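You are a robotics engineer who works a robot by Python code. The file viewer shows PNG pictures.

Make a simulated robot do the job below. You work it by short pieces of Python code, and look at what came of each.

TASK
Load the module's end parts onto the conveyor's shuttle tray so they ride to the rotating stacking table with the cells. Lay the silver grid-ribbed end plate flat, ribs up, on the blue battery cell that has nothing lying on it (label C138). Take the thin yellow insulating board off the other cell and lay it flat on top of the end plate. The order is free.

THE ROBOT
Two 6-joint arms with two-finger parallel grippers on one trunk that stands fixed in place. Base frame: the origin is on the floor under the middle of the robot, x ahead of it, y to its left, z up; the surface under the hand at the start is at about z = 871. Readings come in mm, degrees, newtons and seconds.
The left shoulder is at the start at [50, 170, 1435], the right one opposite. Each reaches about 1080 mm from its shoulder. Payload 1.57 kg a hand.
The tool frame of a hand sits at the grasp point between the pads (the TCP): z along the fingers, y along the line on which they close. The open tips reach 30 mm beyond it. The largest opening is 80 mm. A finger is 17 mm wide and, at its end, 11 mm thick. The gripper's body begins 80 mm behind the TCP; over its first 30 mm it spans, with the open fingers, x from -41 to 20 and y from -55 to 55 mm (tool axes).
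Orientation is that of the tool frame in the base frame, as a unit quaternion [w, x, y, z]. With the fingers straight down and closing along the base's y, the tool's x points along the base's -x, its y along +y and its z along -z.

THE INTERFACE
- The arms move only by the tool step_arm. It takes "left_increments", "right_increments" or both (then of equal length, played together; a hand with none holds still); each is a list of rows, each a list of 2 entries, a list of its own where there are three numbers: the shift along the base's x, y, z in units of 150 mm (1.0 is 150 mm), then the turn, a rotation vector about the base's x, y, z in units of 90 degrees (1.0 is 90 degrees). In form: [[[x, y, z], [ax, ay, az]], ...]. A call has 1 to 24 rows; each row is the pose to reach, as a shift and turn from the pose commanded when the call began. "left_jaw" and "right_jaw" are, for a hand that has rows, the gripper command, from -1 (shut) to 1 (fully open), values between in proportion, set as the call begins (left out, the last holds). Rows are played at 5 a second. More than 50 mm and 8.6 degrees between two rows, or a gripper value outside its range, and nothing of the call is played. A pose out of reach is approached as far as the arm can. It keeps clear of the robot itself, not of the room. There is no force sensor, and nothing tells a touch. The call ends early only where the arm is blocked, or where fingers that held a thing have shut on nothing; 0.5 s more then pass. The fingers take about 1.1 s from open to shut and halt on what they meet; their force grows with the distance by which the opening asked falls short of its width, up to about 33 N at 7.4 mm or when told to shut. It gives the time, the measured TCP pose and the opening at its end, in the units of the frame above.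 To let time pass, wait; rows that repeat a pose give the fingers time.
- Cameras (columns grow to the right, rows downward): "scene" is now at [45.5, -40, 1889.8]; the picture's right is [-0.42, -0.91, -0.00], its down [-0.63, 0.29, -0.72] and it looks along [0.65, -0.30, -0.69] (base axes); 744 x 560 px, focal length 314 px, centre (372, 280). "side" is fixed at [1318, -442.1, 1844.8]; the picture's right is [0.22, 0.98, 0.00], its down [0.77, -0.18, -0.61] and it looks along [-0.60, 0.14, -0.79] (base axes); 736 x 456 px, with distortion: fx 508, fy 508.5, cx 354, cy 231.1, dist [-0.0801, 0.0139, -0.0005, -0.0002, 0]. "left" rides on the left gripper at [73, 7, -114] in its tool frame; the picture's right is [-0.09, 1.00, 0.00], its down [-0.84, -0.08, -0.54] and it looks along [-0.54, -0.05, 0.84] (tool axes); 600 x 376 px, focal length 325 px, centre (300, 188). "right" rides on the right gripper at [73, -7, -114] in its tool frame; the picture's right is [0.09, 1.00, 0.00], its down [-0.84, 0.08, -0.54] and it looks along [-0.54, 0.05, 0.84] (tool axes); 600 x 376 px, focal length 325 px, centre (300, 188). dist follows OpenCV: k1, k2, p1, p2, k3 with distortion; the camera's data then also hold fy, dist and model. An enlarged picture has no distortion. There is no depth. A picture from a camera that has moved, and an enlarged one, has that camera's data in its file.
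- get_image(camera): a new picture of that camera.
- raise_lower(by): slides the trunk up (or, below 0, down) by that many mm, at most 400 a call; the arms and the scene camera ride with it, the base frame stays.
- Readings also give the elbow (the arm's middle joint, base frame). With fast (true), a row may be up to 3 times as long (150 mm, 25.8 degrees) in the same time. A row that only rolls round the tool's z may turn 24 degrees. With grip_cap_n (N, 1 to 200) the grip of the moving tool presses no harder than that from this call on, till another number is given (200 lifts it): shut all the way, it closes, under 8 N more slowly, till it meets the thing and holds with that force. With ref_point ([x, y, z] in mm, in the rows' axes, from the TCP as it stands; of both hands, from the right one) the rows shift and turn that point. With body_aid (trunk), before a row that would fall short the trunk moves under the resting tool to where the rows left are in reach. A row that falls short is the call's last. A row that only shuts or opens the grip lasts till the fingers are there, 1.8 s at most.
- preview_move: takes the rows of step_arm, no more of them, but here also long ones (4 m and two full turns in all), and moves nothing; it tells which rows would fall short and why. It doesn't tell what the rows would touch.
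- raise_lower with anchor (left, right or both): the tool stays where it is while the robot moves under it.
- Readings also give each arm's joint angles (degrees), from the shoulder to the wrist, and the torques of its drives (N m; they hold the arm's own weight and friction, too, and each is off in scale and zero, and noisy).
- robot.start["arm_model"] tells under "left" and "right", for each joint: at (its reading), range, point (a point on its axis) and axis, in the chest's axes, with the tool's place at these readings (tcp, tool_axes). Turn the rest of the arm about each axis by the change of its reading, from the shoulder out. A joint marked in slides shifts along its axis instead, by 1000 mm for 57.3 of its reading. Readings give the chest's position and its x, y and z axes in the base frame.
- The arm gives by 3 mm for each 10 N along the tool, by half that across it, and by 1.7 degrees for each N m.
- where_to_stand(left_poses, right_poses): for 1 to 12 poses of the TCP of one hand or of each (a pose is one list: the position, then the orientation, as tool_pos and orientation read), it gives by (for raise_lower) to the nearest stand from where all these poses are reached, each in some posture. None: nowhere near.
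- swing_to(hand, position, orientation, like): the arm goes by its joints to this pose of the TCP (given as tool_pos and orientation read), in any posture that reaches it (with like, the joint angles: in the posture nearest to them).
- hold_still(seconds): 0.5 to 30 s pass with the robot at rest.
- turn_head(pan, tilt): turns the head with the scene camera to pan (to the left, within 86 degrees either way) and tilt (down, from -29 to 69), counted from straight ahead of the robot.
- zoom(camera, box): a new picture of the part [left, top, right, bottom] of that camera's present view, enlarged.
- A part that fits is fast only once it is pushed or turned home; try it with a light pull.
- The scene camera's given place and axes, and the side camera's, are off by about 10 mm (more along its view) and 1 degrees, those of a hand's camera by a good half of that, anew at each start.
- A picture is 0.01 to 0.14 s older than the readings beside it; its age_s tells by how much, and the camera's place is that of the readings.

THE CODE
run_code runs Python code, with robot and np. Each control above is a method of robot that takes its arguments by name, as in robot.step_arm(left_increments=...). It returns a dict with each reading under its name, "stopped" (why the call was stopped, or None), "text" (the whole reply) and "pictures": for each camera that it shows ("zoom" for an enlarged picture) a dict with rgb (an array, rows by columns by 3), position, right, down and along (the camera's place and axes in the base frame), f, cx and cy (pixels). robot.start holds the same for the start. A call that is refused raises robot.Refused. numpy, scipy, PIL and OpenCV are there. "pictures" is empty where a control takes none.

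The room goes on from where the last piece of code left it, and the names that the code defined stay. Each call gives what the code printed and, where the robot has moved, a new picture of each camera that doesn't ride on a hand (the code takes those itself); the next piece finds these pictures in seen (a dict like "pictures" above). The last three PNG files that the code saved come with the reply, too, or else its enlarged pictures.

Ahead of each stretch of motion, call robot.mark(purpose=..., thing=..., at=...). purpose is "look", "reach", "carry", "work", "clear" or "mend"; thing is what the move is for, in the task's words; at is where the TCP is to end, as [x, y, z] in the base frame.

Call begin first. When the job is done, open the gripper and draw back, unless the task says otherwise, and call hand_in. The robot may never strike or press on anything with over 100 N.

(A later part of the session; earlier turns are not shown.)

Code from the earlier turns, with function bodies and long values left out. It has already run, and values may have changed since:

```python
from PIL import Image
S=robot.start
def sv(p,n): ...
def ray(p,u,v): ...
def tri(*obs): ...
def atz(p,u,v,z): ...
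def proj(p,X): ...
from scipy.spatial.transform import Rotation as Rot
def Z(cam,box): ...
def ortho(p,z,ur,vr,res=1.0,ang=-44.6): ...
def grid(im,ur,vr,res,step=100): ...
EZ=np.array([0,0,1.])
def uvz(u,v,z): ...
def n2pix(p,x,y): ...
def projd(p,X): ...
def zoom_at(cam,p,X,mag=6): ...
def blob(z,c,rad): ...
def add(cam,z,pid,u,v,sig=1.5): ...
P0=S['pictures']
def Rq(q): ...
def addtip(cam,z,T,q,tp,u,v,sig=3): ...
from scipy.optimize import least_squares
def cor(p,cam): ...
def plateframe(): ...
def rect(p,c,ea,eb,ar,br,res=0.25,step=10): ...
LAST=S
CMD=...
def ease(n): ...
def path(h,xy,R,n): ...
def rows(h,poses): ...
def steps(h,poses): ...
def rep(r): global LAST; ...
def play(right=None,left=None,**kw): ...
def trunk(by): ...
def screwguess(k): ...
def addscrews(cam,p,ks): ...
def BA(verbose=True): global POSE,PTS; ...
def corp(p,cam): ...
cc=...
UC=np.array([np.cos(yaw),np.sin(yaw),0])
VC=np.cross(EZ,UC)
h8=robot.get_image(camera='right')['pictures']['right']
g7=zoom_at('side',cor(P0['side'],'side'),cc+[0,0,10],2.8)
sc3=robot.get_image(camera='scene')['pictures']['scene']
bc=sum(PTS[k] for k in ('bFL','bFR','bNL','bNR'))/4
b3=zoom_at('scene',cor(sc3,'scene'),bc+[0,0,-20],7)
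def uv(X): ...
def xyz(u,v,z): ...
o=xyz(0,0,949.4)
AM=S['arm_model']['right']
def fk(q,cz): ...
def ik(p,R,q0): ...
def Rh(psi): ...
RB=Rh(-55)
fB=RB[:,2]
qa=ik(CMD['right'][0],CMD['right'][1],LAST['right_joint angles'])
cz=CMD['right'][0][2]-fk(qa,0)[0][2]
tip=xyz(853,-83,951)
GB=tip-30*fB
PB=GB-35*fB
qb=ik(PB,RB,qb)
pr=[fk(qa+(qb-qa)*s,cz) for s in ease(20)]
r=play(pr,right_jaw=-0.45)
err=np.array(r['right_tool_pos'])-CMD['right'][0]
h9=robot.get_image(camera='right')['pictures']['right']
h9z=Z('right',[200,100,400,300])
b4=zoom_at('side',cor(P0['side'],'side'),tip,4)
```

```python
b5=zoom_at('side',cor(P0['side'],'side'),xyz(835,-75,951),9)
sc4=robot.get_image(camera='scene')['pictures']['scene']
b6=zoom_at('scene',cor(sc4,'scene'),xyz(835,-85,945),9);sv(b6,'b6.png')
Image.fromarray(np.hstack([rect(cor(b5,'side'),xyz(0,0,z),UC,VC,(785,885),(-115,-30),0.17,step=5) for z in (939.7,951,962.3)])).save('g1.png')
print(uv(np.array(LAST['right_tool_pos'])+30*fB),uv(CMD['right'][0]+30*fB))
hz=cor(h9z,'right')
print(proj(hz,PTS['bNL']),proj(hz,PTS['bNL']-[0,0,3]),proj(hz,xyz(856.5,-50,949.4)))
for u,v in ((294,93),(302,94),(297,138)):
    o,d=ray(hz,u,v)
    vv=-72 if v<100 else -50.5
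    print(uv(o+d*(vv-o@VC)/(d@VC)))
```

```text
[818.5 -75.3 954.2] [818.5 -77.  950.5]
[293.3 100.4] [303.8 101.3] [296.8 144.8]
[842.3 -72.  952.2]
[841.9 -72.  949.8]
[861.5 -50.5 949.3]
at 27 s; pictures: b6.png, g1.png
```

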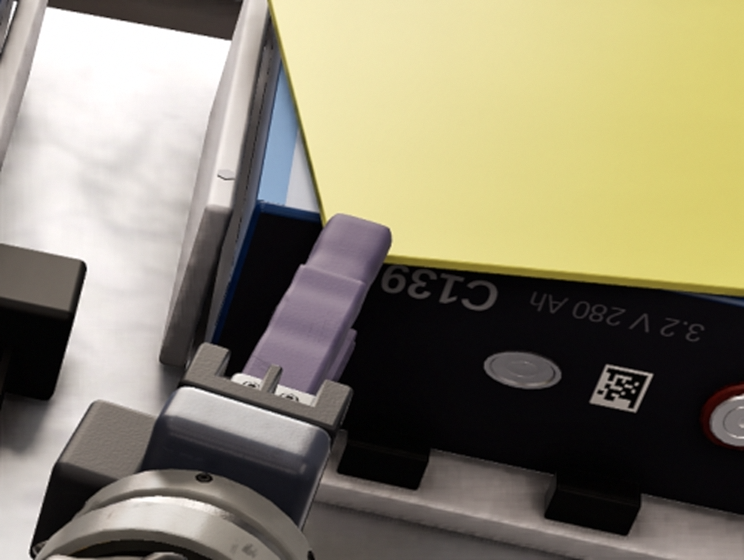

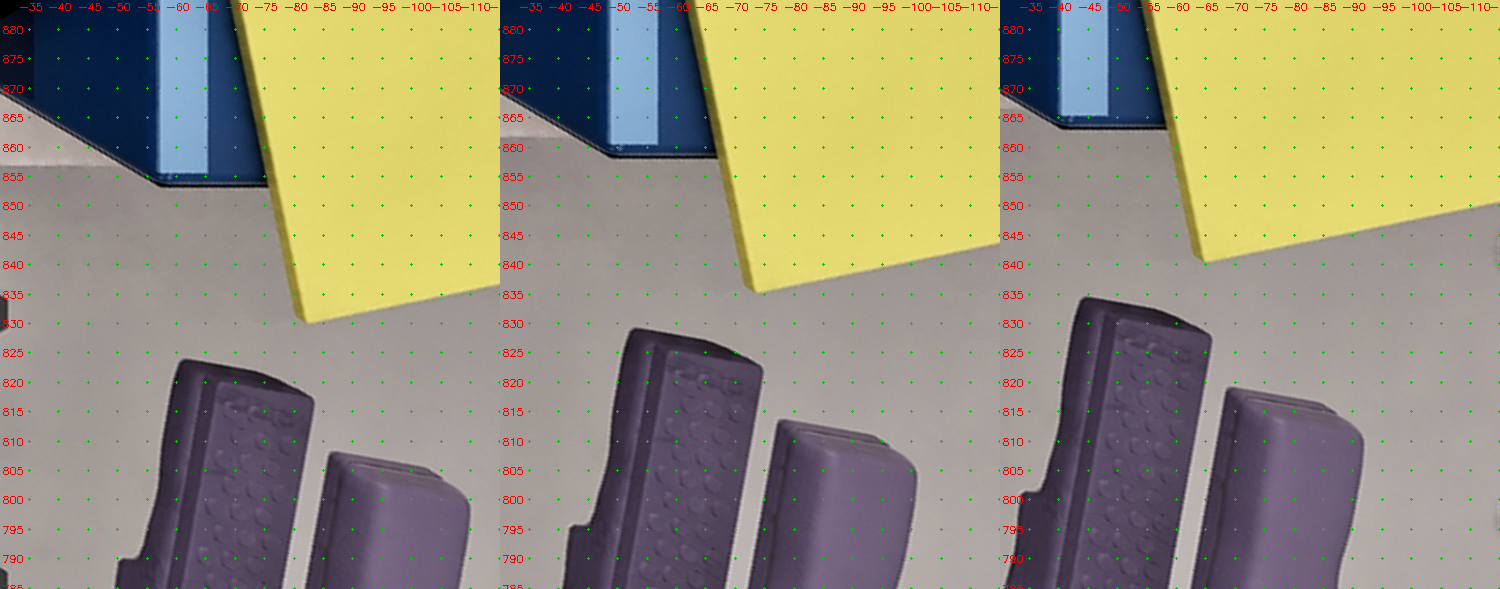

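```python
tg=CMD['right'][0]+36*fB-1.0*VC
play(path('right',tg,CMD['right'][1],4))
h10z=Z('right',[200,100,400,300]);sv(h10z,'h10z.png')
b5=zoom_at('side',cor(P0['side'],'side'),xyz(845,-75,951),8);sv(b5,'b5.png')
Image.fromarray(np.hstack([rect(cor(b5,'side'),xyz(0,0,z),UC,VC,(785,885),(-115,-30),0.17,step=5) for z in (939.7,951,962.3)])).save('g1.png')
```

```text
stopped None t 28.1
  right_tool_pos [526.3, -639.5, 953.4]
  right_orientation [0.212, -0.213, 0.675, -0.674]
  right_width 22.6
  right_joint angles [39.5, 0.0, 1.4, 1.7, -89.7, -15.6, -0.3]
  right_joint torques [0.39, -0.03, -0.43, -0.47, -0.26, 0.07, -0.06]
  left_tool_pos [540.1, 171.8, 732.6]
  chest position [-0.5, -2.1, 953.7]
  cmd [ 526.6 -639.3  950.5] rot err [ 0.1  0.1 -0. ]
at 28 s; pictures: scene, side, h10z.png, b5.png, g1.png
```

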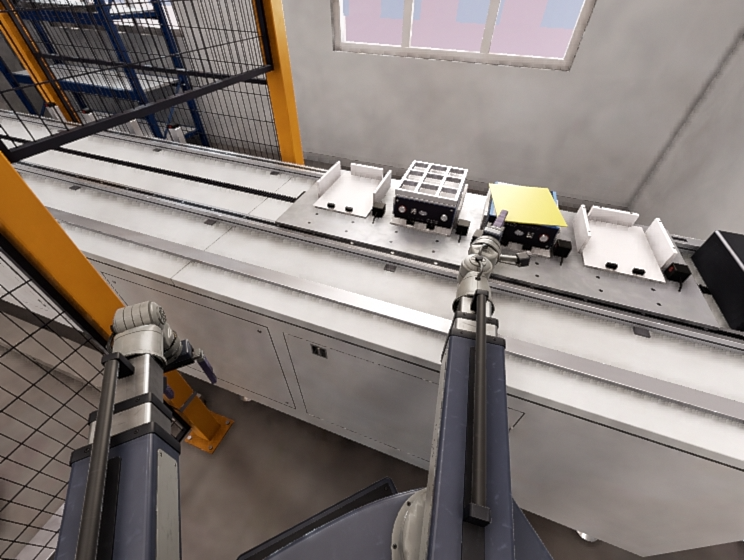

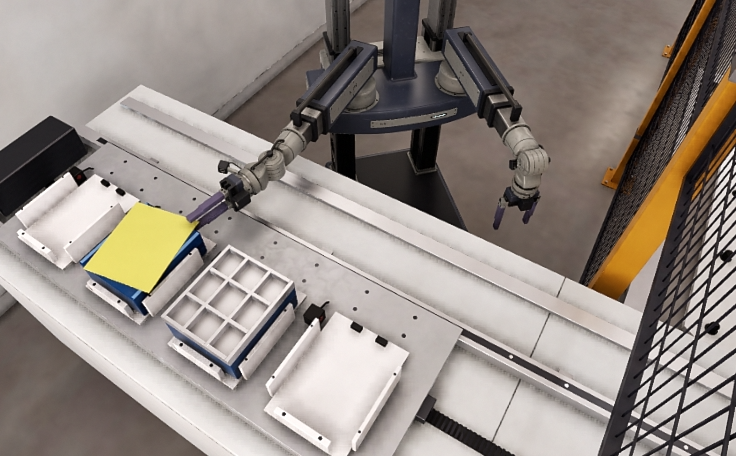

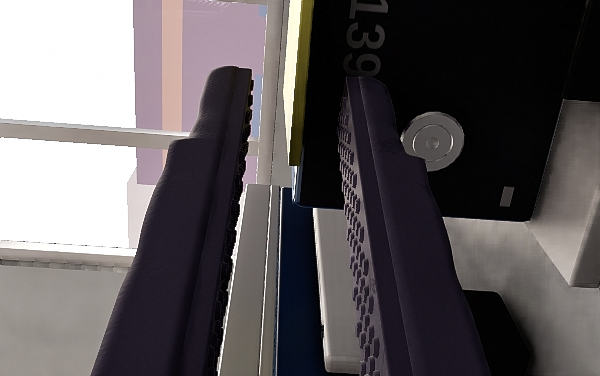

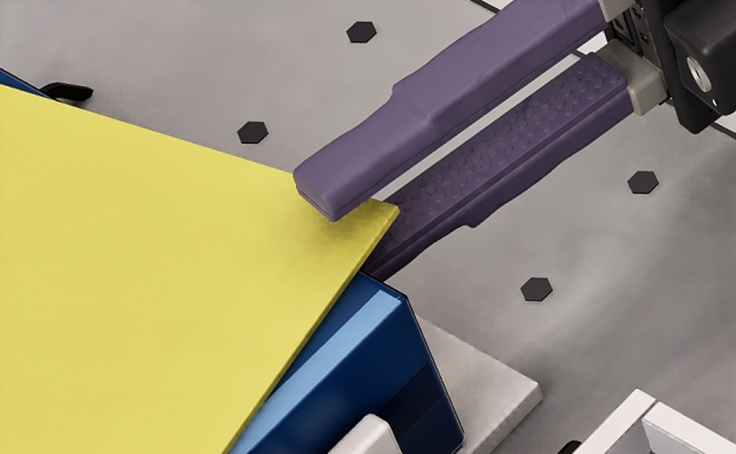

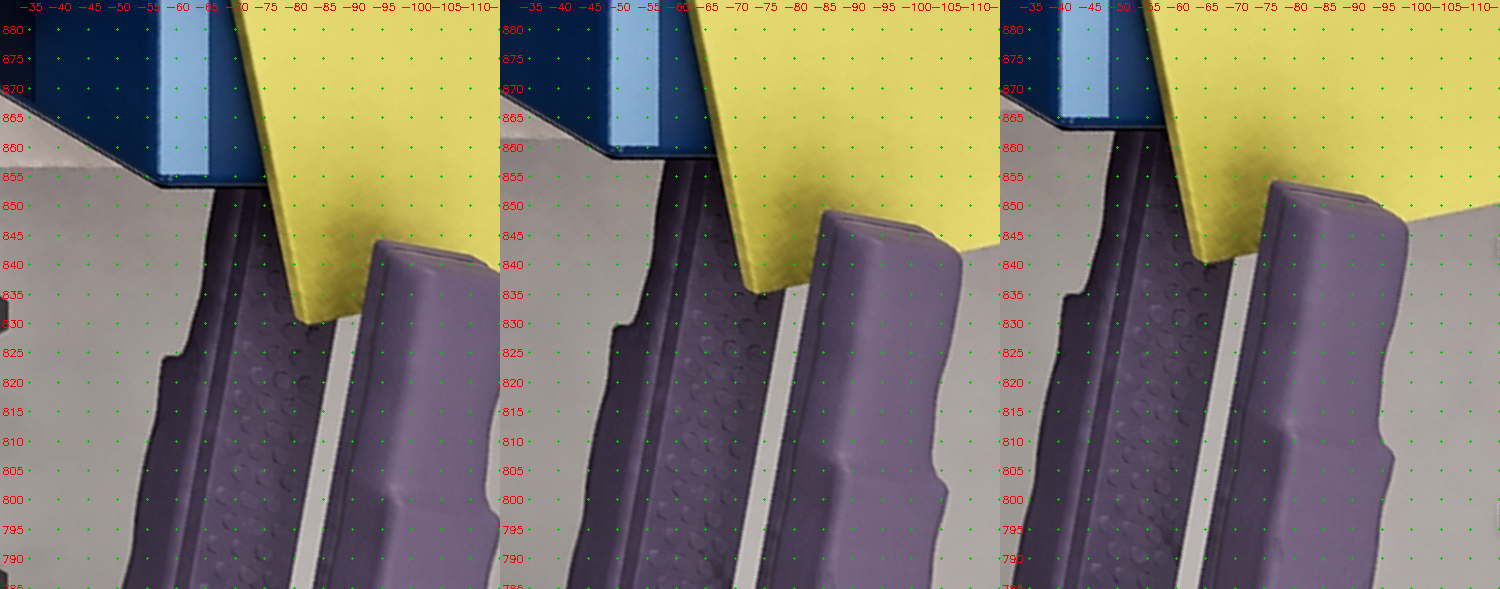

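```python
r=play([tuple(CMD['right'])],right_jaw=-1)
h11z=Z('right',[180,0,420,240])
GP=CMD['right'][0].copy();GR=CMD['right'][1].copy()
byaw=np.degrees(np.arctan2(*((PTS['bFL']+PTS['bFR']-PTS['bNL']-PTS['bNR'])[[1,0]])))
Rz=Rot.from_rotvec([0,0,np.radians(-45.05-byaw)]).as_matrix()
tgt=cc-23*UC+Rz@(GP-bc);tgt[2]=973
print(byaw,tgt)
robot.mark(purpose='carry',thing='thin yellow insulating board',at=tgt.tolist())
if r['right_width']<6: trunk(52)
h12z=Z('right',[180,0,420,240]);Image.fromarray(np.hstack([h11z['rgb'],h12z['rgb']]).astype(np.uint8)).save('h12.png')
b7=zoom_at('side',cor(P0['side'],'side'),bc+[0,0,35],3);sv(b7,'b7.png')
sc5=robot.get_image(camera='scene')['pictures']['scene']
b8=zoom_at('scene',cor(sc5,'scene'),bc+[0,0,30],6);sv(b8,'b8.png')
print([(k,proj(cor(b7,'side'),PTS[k]+[0,0,52]),proj(cor(b8,'scene'),PTS[k]+[0,0,52])) for k in ('bFL','bFR','bNL','bNR')])
```

```text
stopped None t 29.1
  right_tool_pos [526.8, -639.0, 953.1]
  right_orientation [0.211, -0.211, 0.676, -0.674]
  right_width 2.2
  right_joint angles [39.4, 0.0, 1.4, 1.7, -89.4, -15.7, -0.5]
  right_joint torques [0.15, -0.02, 0.16, 0.13, -0.25, 0.02, -0.16]
  left_tool_pos [540.1, 171.8, 732.6]
  chest position [-0.5, -2.1, 953.7]
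  cmd [ 526.6 -639.3  950.5] rot err [ 0.2  0.  -0.3]
-33.31060792091624 [ 728.9 -436.4  973. ]
stopped None t 30.3
  right_tool_pos [527.0, -639.2, 1003.3]
  right_orientation [0.211, -0.211, 0.676, -0.674]
  right_width 2.5
  right_joint angles [39.4, 0.0, 1.4, 1.7, -89.7, -15.6, -0.2]
  right_joint torques [0.25, -0.01, 0.11, -0.18, -0.58, 0.0, -0.08]
  left_tool_pos [538.6, 170.9, 783.6]
  chest position [-0.2, -1.1, 1004.4]
  cmd [ 526.6 -639.3 1002.5] rot err [ 0.2  0.  -0.3]
[('bFL', array([388.4, 355.5]), array([173.1, 122.8])), ('bFR', array([183.1, 284.9]), array([527.1, 151.6])), ('bNL', array([543.3, 145.2]), array([228.3, 339.5])), ('bNR', array([353.,  89.]), array([645.9, 377.1]))]
at 30 s; pictures: scene, side, h12.png, b7.png, b8.png
```

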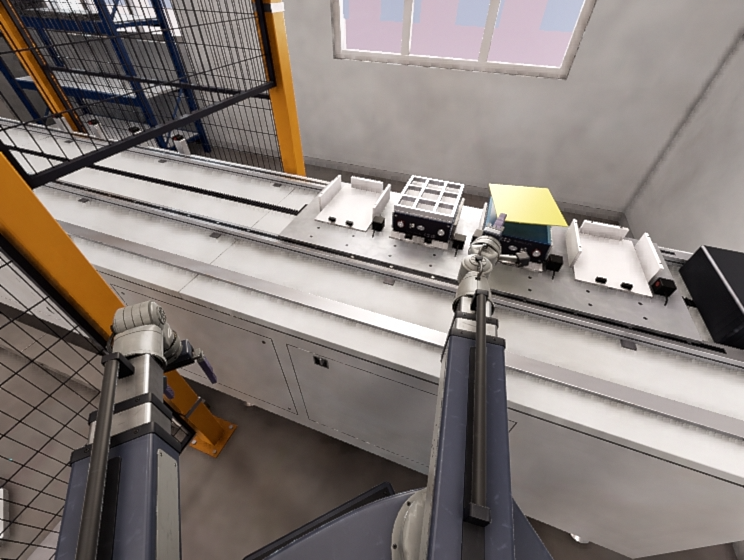

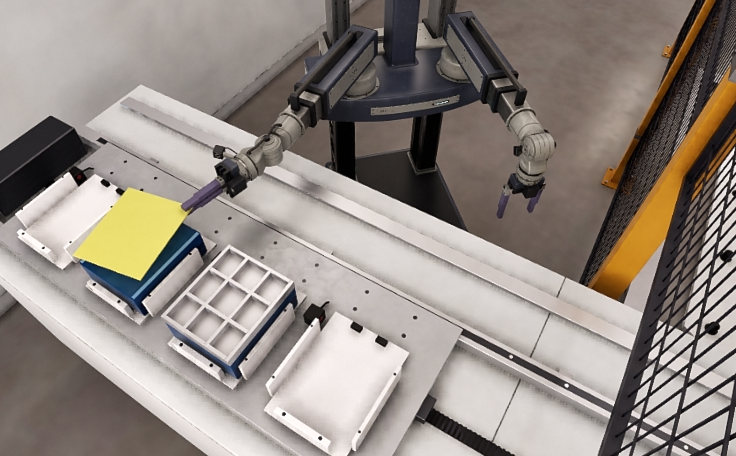

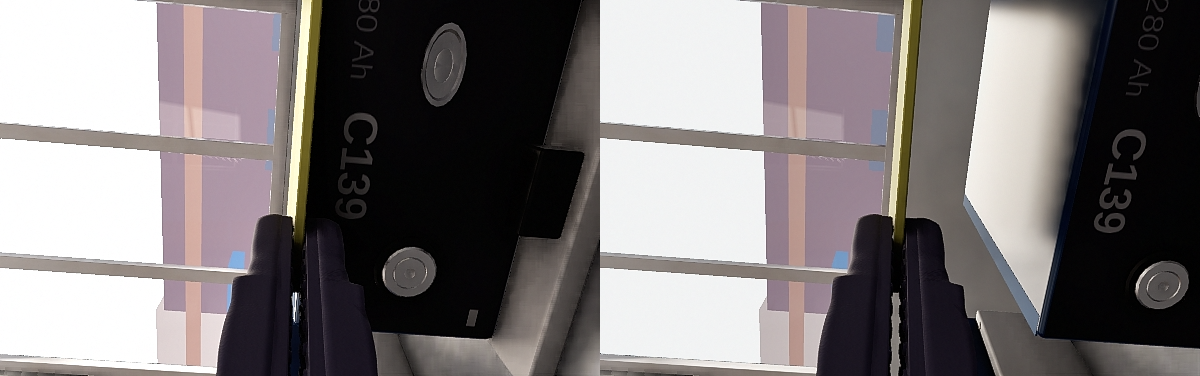

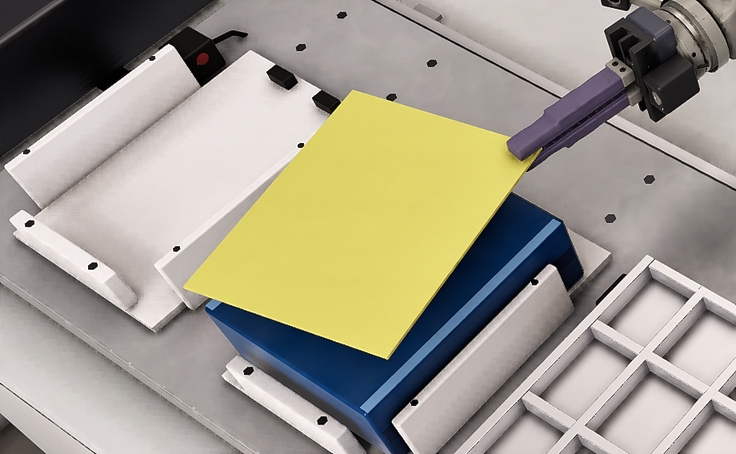

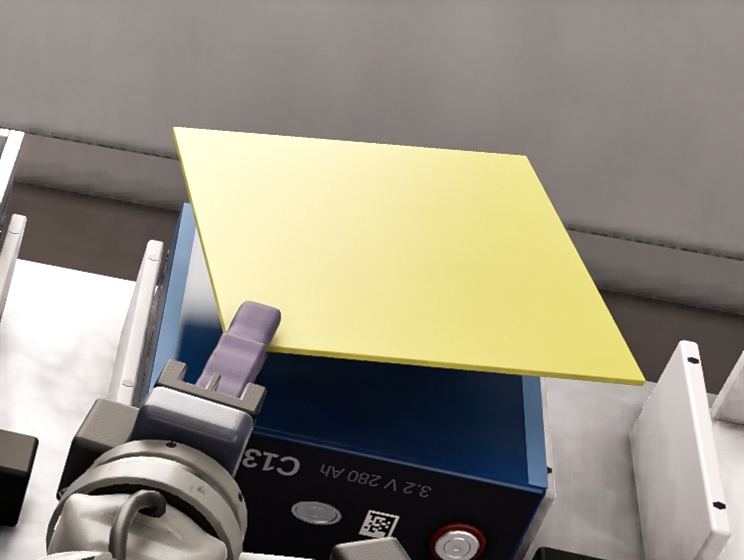

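```python
p1=zoom_at('side',cor(P0['side'],'side'),cc+[0,0,22],3.2);p2=zoom_at('scene',cor(sc5,'scene'),cc+[0,0,22],7)
o=xyz(0,0,971.4)
Image.fromarray(np.hstack([rect(cor(p1,'side'),o,UC,VC,(820,1090),(10,240),0.35),rect(cor(p2,'scene'),o,UC,VC,(820,1090),(10,240),0.35)])).save('g1.png')
pr=path('right',tgt,Rz@GR,12);print(steps('right',pr))
pv=robot.preview_move(right_increments=rows('right',pr))['text'];print(pv)
if pv.startswith('every row'): play(pr)
b7=zoom_at('side',cor(P0['side'],'side'),cc+[0,0,35]-23*UC,2.7);sv(b7,'b7.png')
sc6=robot.get_image(camera='scene')['pictures']['scene']
b8=zoom_at('scene',cor(sc6,'scene'),cc+[0,0,40]-23*UC,6)
o=xyz(0,0,1003.3)
Image.fromarray(np.hstack([rect(cor(b7,'side'),o,UC,VC,(810,1080),(10,240),0.35),rect(cor(b8,'scene'),o,UC,VC,(810,1080),(10,240),0.35)])).save('g2.png')
```

```text
(np.float64(32.457751622166946), np.float64(1.3298718662375275))
every row is in reach
stopped None t 33.2
  right_tool_pos [728.8, -435.9, 1003.7]
  right_orientation [0.143, -0.146, 0.693, -0.692]
  right_width 2.5
  right_joint angles [6.2, 0.0, 5.4, 5.6, -89.9, -60.2, -0.3]
  right_joint torques [-0.24, -0.01, 0.49, 0.38, -1.61, -0.08, -0.06]
  left_tool_pos [538.8, 171.0, 783.5]
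  chest position [0.1, -0.8, 1004.5]
  cmd [ 728.9 -436.4 1002.5] rot err [0.  0.3 0.3]
at 33 s; pictures: scene, side, g1.png, b7.png, g2.png
```

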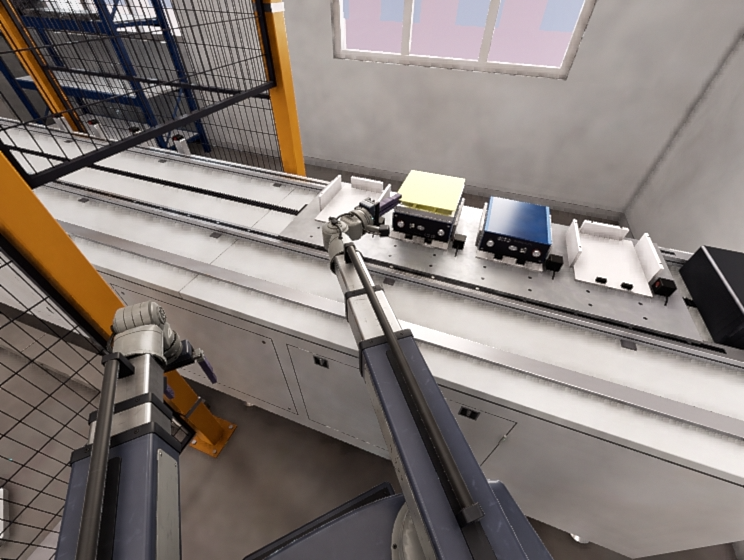

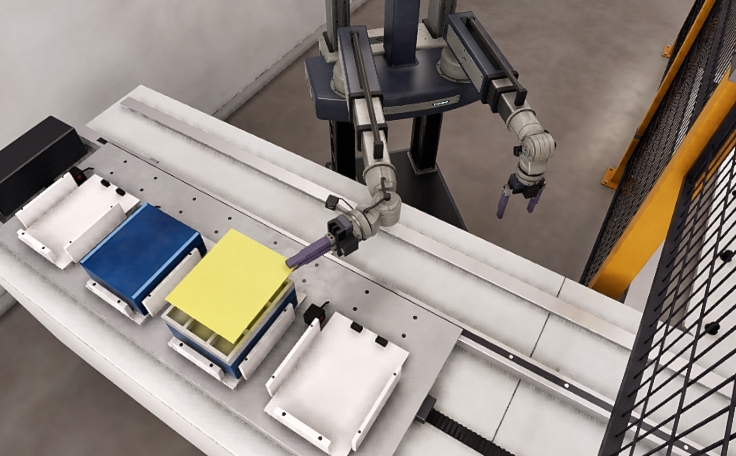

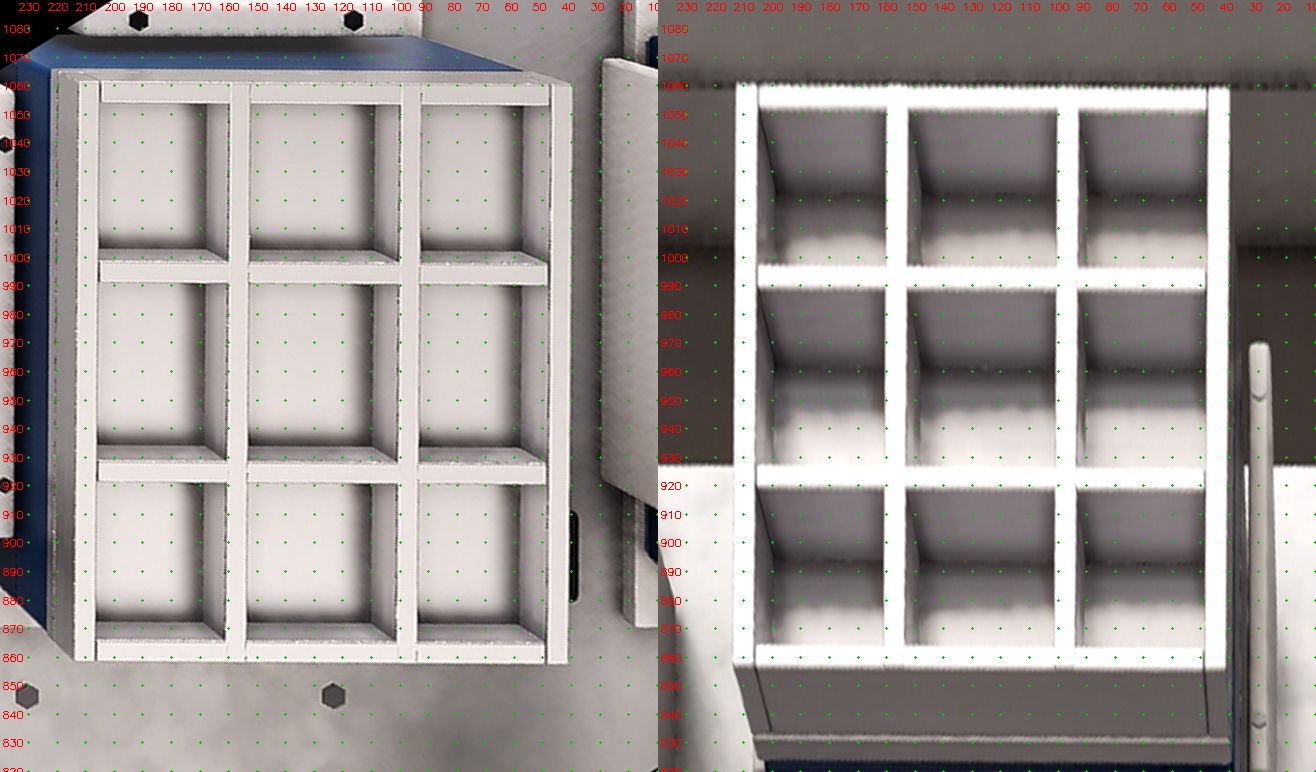

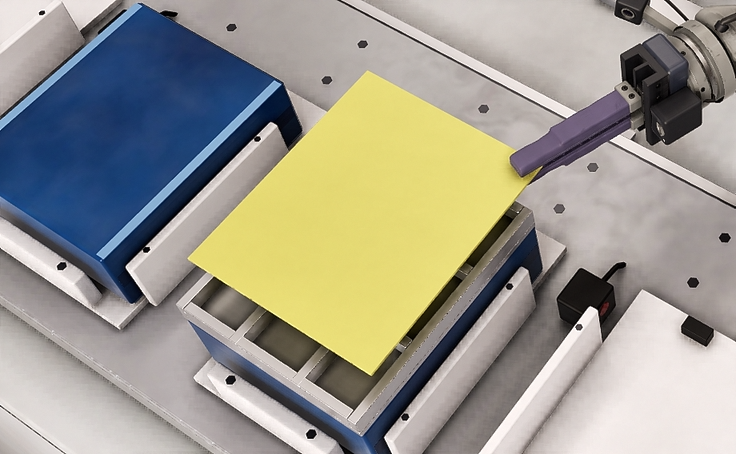

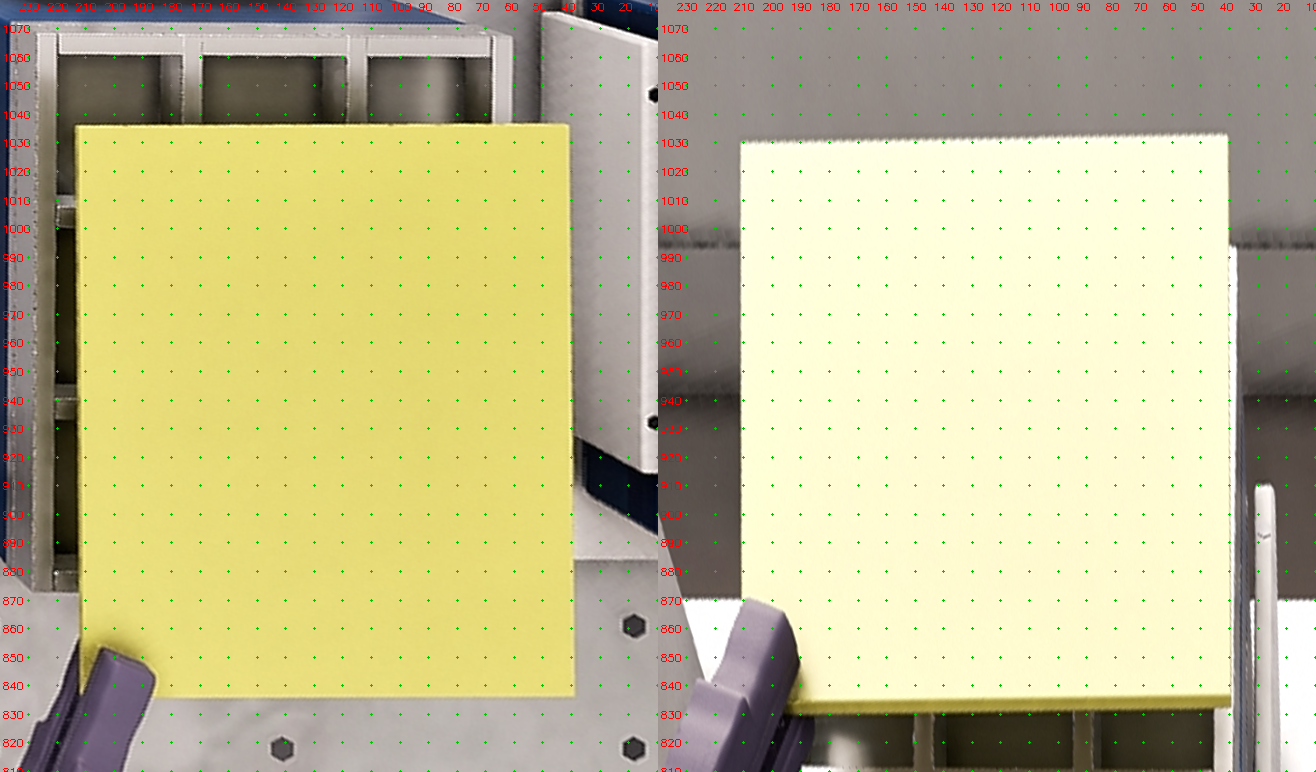

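```python
trunk(-29.5)
h13=Z('right',[180,0,420,240]);sv(h13,'h13.png')
b7=zoom_at('side',cor(P0['side'],'side'),cc+[0,0,25]-23*UC,2.7);sv(b7,'b7.png')
```

```text
stopped None t 34.2
  right_tool_pos [729.3, -435.8, 975.5]
  right_orientation [-0.143, 0.143, -0.692, 0.693]
  right_width 2.5
  right_joint angles [6.2, 0.0, 5.5, 5.7, -90.0, -60.3, -0.1]
  right_joint torques [-0.13, -0.03, -0.33, -0.43, -1.25, 0.01, -0.2]
  left_tool_pos [539.1, 172.2, 755.3]
  chest position [0.4, -0.6, 974.2]
  cmd [ 728.9 -436.4  973. ] rot err [-0.1 -0.   0.1]
at 34 s; pictures: scene, side, h13.png, b7.png
```

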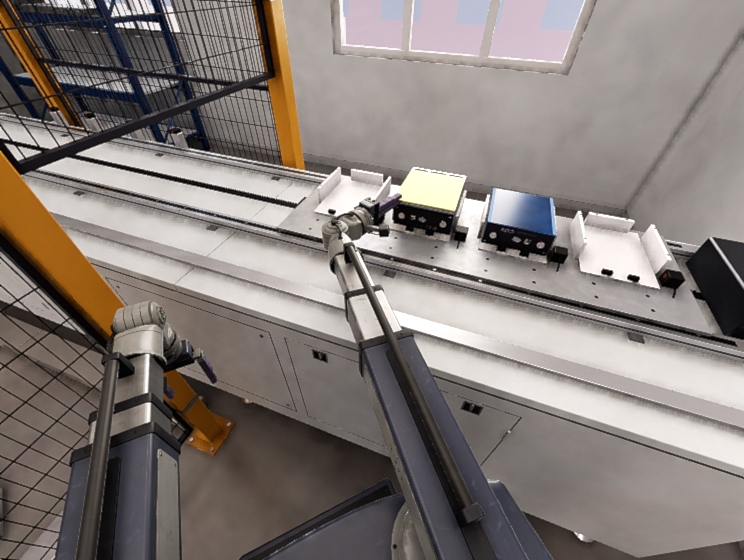

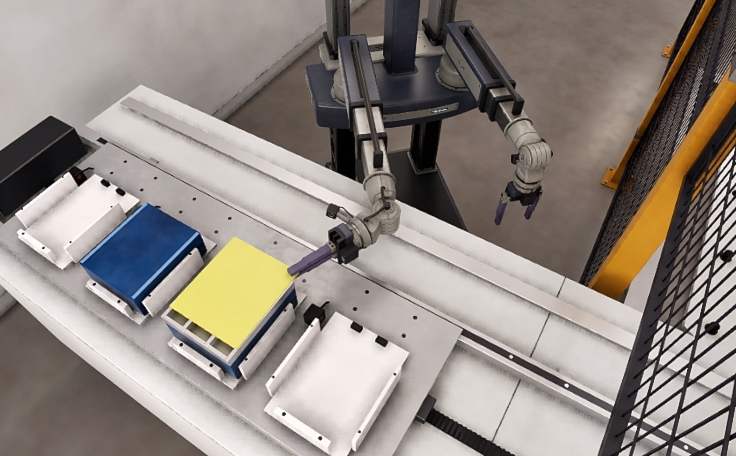

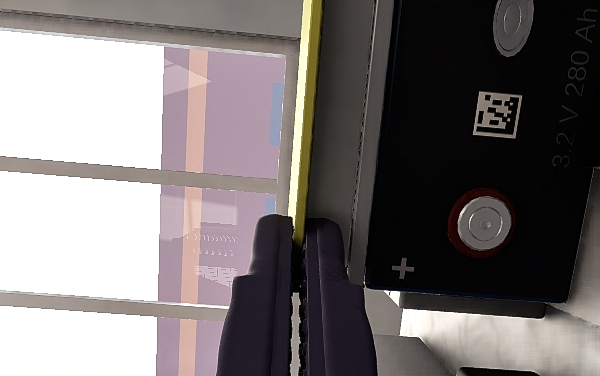

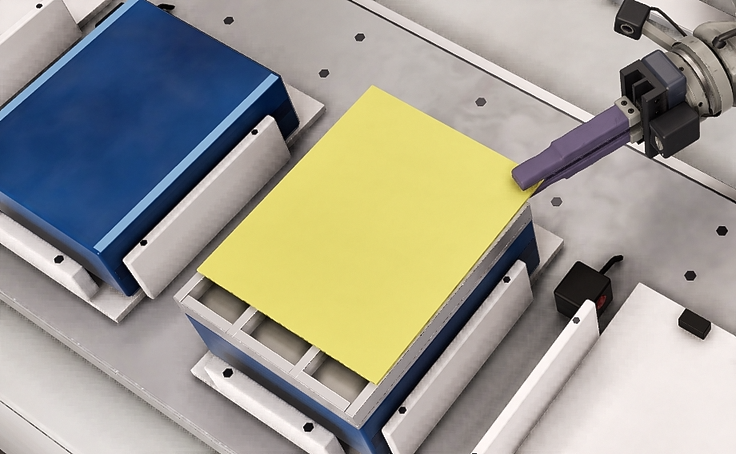

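```python
robot.mark(purpose='clear',thing='thin yellow insulating board',at=CMD['right'][0].tolist())
play([tuple(CMD['right'])],right_jaw=-0.55)
b7=zoom_at('side',cor(P0['side'],'side'),cc+[0,0,25]-10*UC,2.9)
sc7=robot.get_image(camera='scene')['pictures']['scene']
b8=zoom_at('scene',cor(sc7,'scene'),cc+[0,0,20]-23*UC,6)
o=xyz(0,0,974)
Image.fromarray(np.hstack([rect(cor(b7,'side'),o,UC,VC,(810,1080),(10,240),0.35),rect(cor(b8,'scene'),o,UC,VC,(810,1080),(10,240),0.35)])).save('g2.png')
p0,R0=CMD['right'];t0=uv(p0+30*R0[:,2]);psi0=np.degrees(np.arctan2(R0[1,2],R0[0,2]));psi1=-45.3
def hp(u,v,psi,roll):
    R=Rh(psi)@Rot.from_rotvec([0,0,np.radians(roll)]).as_matrix()
    p=xyz(u,v,p0[2])-30*R[:,2];return p,R
print(t0,psi0,hp(820,126,psi1,-90)[1][:,0])
us=[844,833,824,819,817,816,816,816,817,818,819,821,823,825,826]
ss=[0,0,0.04]+list(0.04+0.96*np.array([.07,.16,.255,.35,.445,.54,.635,.73,.82,.9,.96,1]))
pr=[hp(u,t0[1]+(126-t0[1])*s,psi0+(psi1-psi0)*s,-90*s) for u,s in zip(us,ss)]
print(steps('right',pr))
print([round(max((p+R@[dx,dy,30])@UC for dx in(-8.5,8.5) for dy in(-46,46)),1) for p,R in pr])
print(robot.preview_move(right_increments=rows('right',pr))['text'])
```

```text
stopped None t 35.1
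  right_tool_pos [729.7, -435.9, 976.0]
  right_orientation [-0.143, 0.144, -0.691, 0.694]
  right_width 18.4
  right_joint angles [6.2, 0.0, 5.5, 5.7, -90.2, -60.3, 0.0]
  right_joint torques [0.23, -0.02, -0.24, -0.2, -0.97, 0.02, -0.06]
  left_tool_pos [539.1, 172.2, 755.3]
  chest position [0.3, -0.5, 974.2]
  cmd [ 728.9 -436.4  973. ] rot err [-0.3  0.   0.2]
[851.7 196.4 973. ] -66.73939207908313 [-0. -0.  1.]
(np.float64(11.000000000000048), np.float64(8.437287131606116))
[np.float64(847.1), np.float64(836.1), np.float64(828.0), np.float64(824.3), np.float64(823.6), np.float64(823.4), np.float64(823.7), np.float64(823.5), np.float64(823.9), np.float64(823.9), np.float64(823.6), np.float64(824.2), np.float64(824.9), np.float64(825.9), np.float64(826.2)]
every row is in reach
at 35 s; pictures: scene, side, g2.png
```

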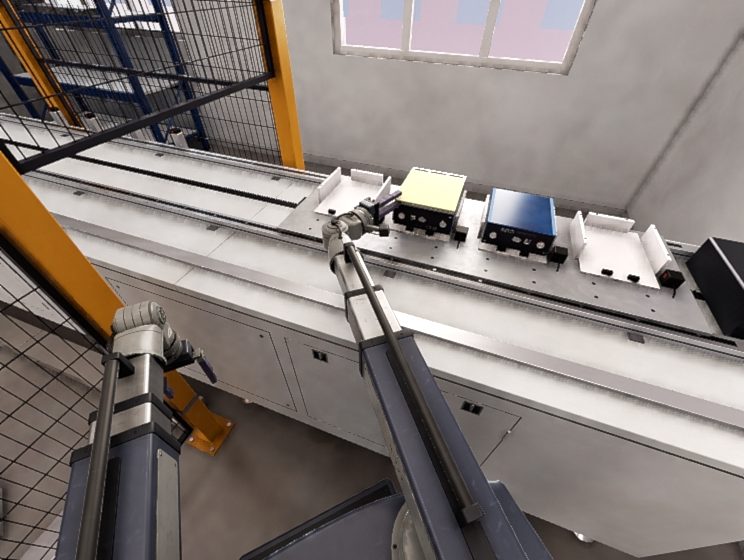

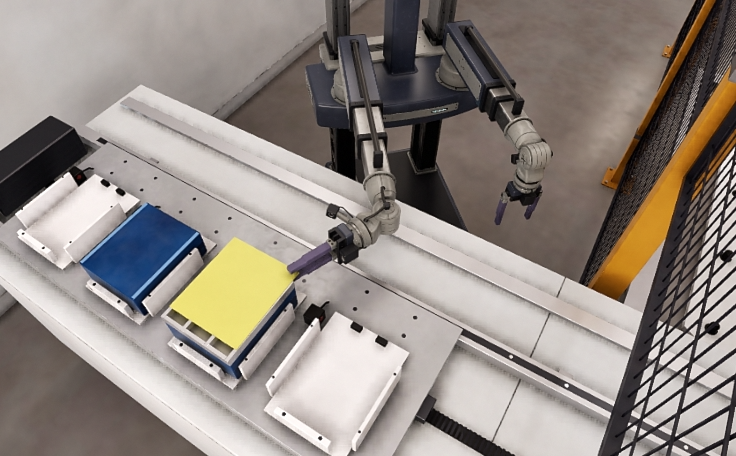

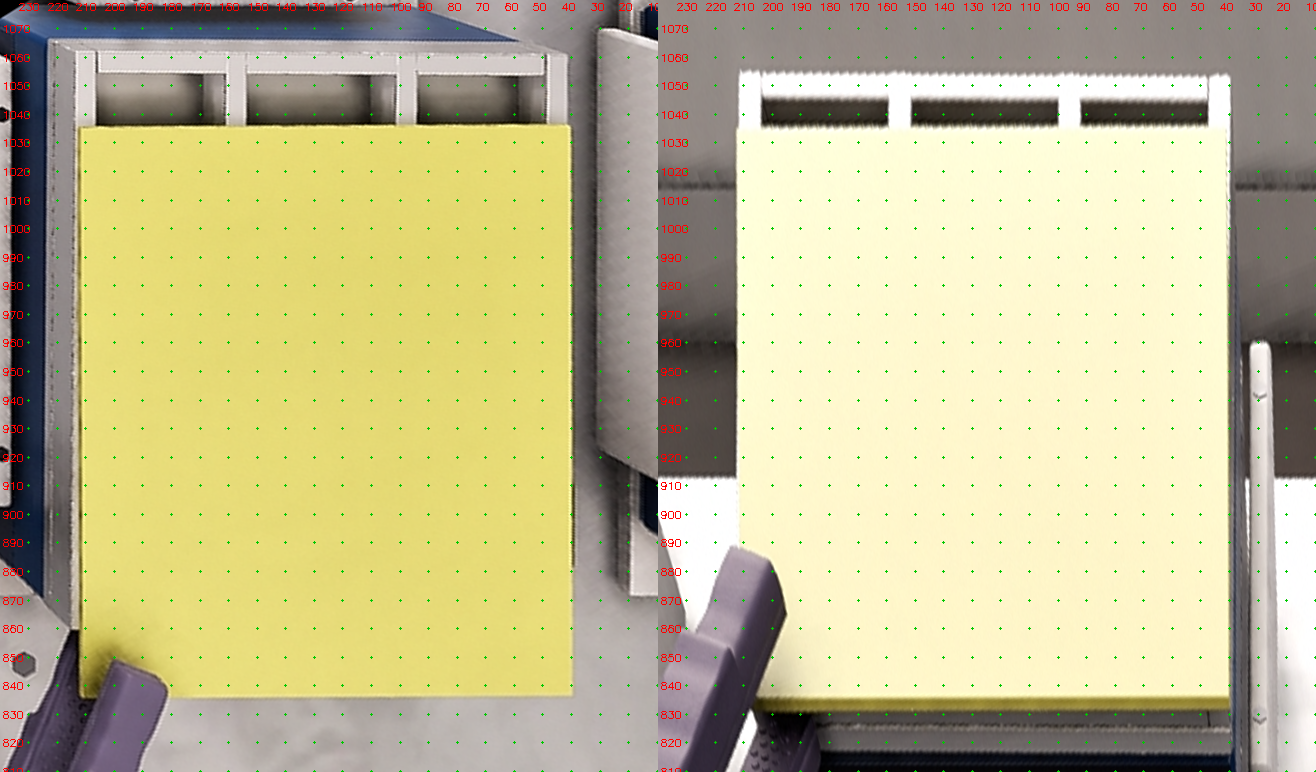

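```python
robot.mark(purpose='reach',thing='thin yellow insulating board',at=pr[-1][0].tolist())
play(pr,right_jaw=0.6)
h14=robot.get_image(camera='right')['pictures']['right'];sv(h14,'h14.png')
b5=zoom_at('side',cor(P0['side'],'side'),xyz(835,126,974),5);sv(b5,'b5.png')
Image.fromarray(np.vstack([rect(cor(b5,'side'),xyz(0,0,z),UC,VC,(800,870),(25,230),0.2,step=10) for z in (974,982)])).save('g1.png')
print(uv(np.array(LAST['right_tool_pos'])+30*Rq(LAST['right_orientation'])[:,2]))
```

```text
stopped None t 38.7
  right_tool_pos [651.1, -474.0, 975.0]
  right_orientation [0.273, 0.652, -0.273, 0.653]
  right_width 64.0
  right_joint angles [18.3, 0.0, 1.9, 2.1, -90.2, -26.9, -89.8]
  right_joint torques [-0.29, -0.02, 0.26, 0.16, -0.49, -0.03, -0.01]
  left_tool_pos [538.9, 172.1, 755.4]
  chest position [0.1, -0.6, 974.2]
  cmd [ 651.6 -474.2  973. ] rot err [-0.  -0.1 -0.1]
[825.5 125.7 975. ]
at 39 s; pictures: scene, side, h14.png, b5.png, g1.png
```

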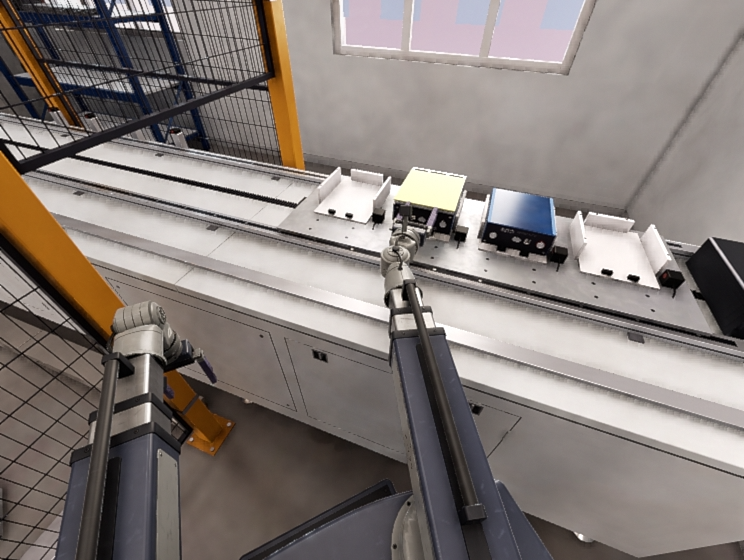

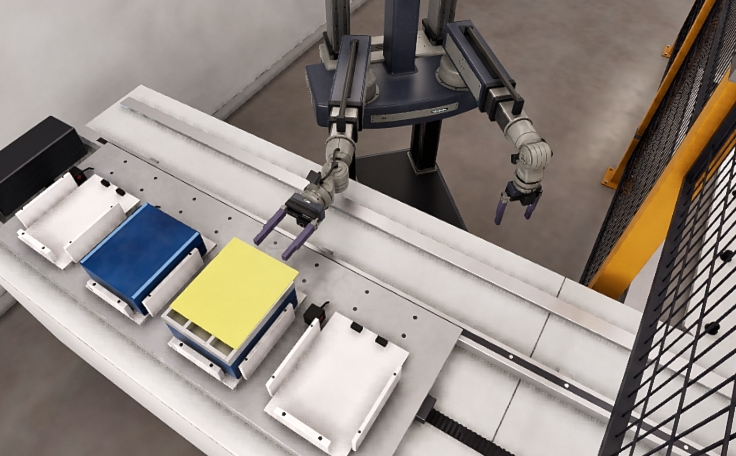

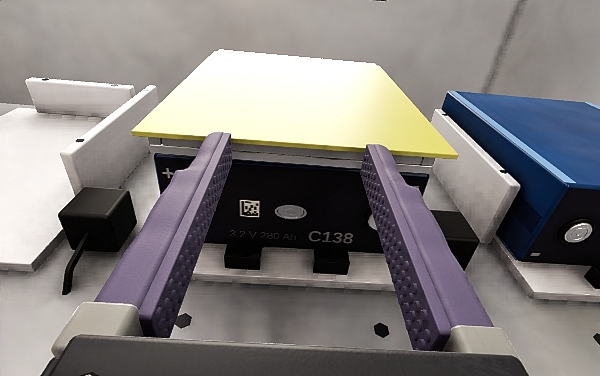

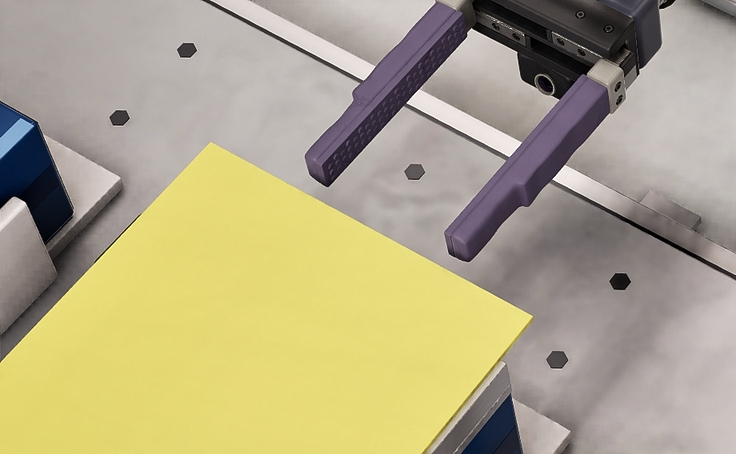

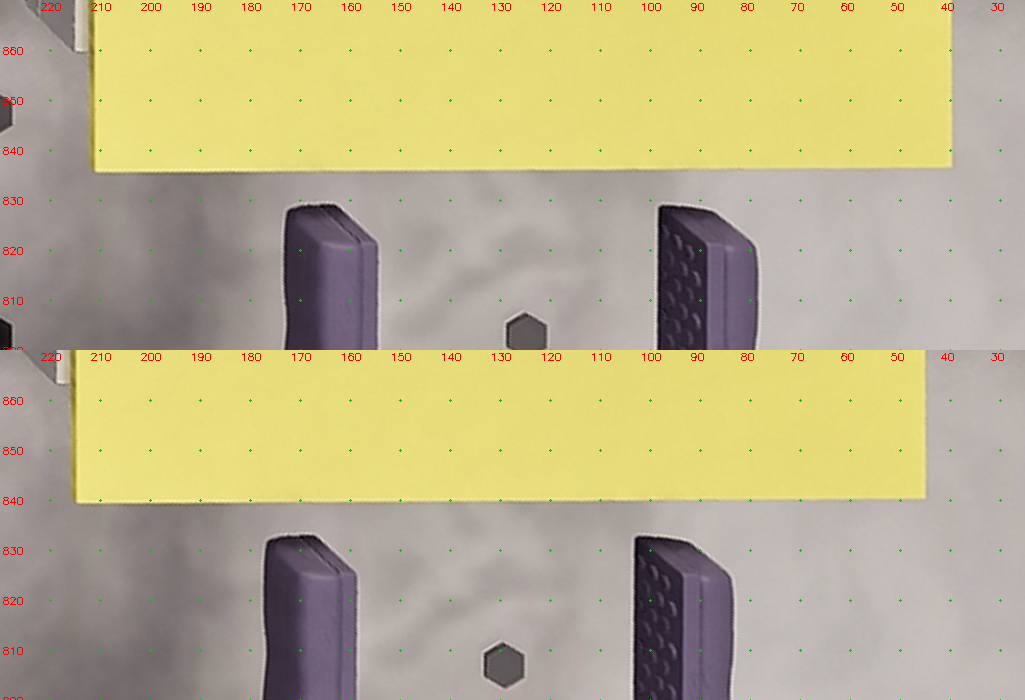

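```python
tg=CMD['right'][0]+32.3*UC+0.5*VC
robot.mark(purpose='work',thing='thin yellow insulating board',at=tg.tolist())
play(path('right',tg,CMD['right'][1],8))
h15=robot.get_image(camera='right')['pictures']['right'];sv(h15,'h15.png')
b7=zoom_at('side',cor(P0['side'],'side'),cc+[0,0,15]-10*UC,2.8);sv(b7,'b7.png')
Image.fromarray(rect(cor(b7,'side'),xyz(0,0,974),UC,VC,(810,1080),(10,240),0.35)).save('g2.png')
```

```text
stopped None t 40.6
  right_tool_pos [674.0, -494.3, 974.9]
  right_orientation [0.273, 0.651, -0.273, 0.654]
  right_width 64.0
  right_joint angles [19.8, 0.0, 2.7, 2.9, -90.4, -25.5, -89.6]
  right_joint torques [-0.37, -0.02, 0.74, 0.49, -0.38, -0.03, -0.02]
  left_tool_pos [538.9, 172.2, 755.4]
  chest position [0.1, -0.6, 974.2]
  cmd [ 674.8 -496.7  973. ] rot err [-0.1 -0.2 -0.1]
at 41 s; pictures: scene, side, h15.png, b7.png, g2.png
```

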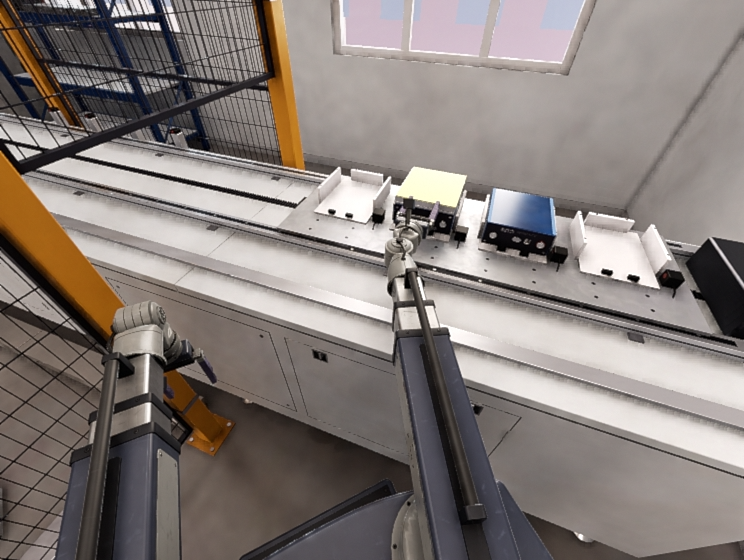

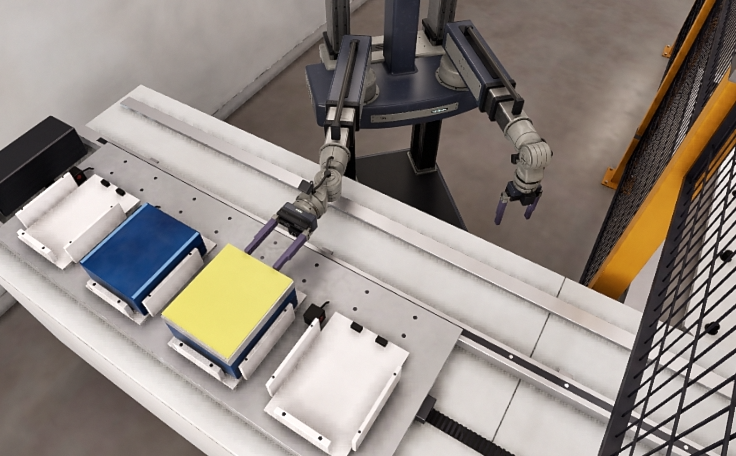

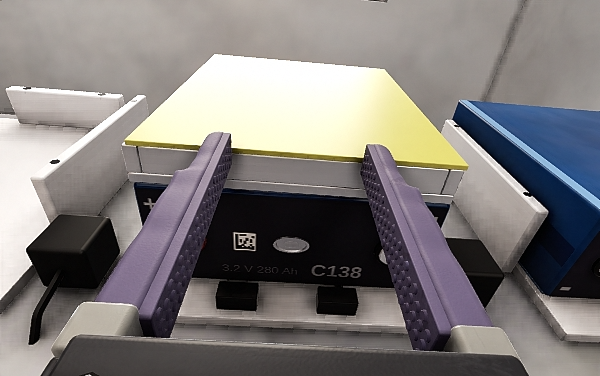

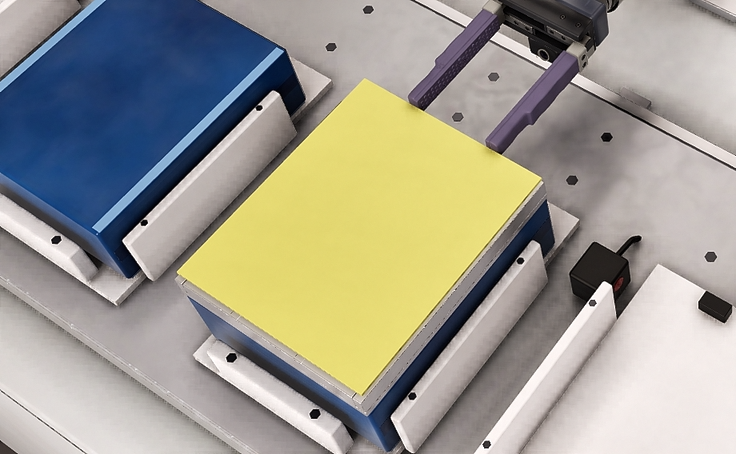

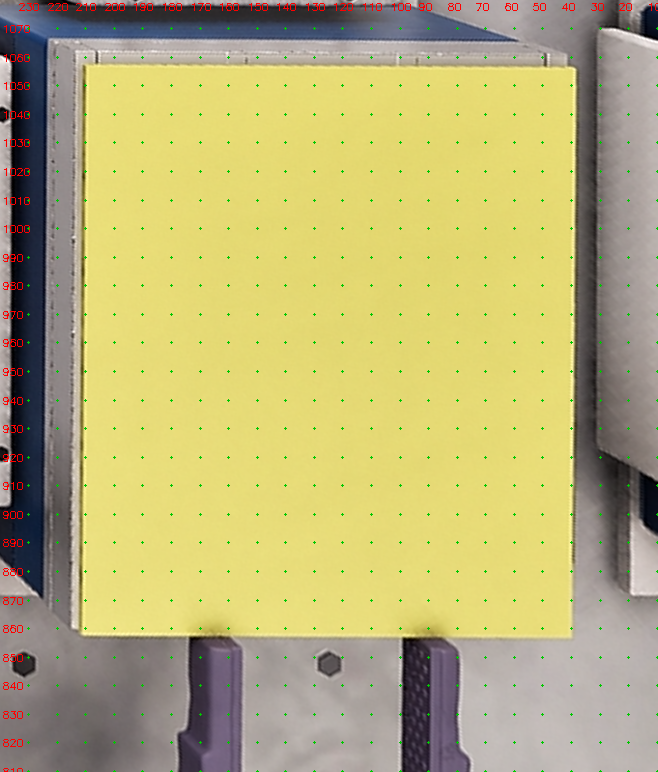

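```python
tg=CMD['right'][0]-80*UC
robot.mark(purpose='clear',thing='thin yellow insulating board',at=(tg+[0,0,160]).tolist())
pr=path('right',tg,CMD['right'][1],5)
pv=robot.preview_move(right_increments=rows('right',pr))['text'];print(pv)
if pv.startswith('every row'):
    play(pr,right_jaw=1)
    trunk(160)
b7=zoom_at('side',cor(P0['side'],'side'),cc-60*VC,2.2);sv(b7,'b7.png')
sc8=robot.get_image(camera='scene')['pictures']['scene']
b8=zoom_at('scene',cor(sc8,'scene'),cc-100*VC,3.6);sv(b8,'b8.png')
h16=robot.get_image(camera='right')['pictures']['right'];sv(h16,'h16.png')
```

```text
every row is in reach
stopped None t 42.8
  right_tool_pos [618.1, -442.3, 975.2]
  right_orientation [0.272, 0.651, -0.272, 0.655]
  right_width 79.9
  right_joint angles [15.6, 0.0, 0.7, 0.9, -90.4, -29.7, -89.5]
  right_joint torques [-0.38, -0.02, 0.32, 0.26, -0.52, -0.08, -0.03]
  left_tool_pos [538.9, 172.2, 755.4]
  chest position [0.1, -0.6, 974.2]
  cmd [ 618.3 -440.1  973. ] rot err [-0.1 -0.3  0.1]
stopped None t 45.1
  right_tool_pos [618.7, -441.7, 1135.1]
  right_orientation [0.275, 0.652, -0.271, 0.653]
  right_width 79.9
  right_joint angles [15.6, 0.0, 0.7, 0.9, -90.2, -29.7, -89.9]
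  right_joint torques [-0.36, -0.03, -0.07, -0.19, -0.59, 0.0, 0.02]
  left_tool_pos [539.8, 170.2, 914.7]
  chest position [-0.5, -1.3, 1136.1]
  cmd [ 618.3 -440.1 1133. ] rot err [-0.3  0.1 -0.1]
at 45 s; pictures: scene, side, b7.png, b8.png, h16.png
```

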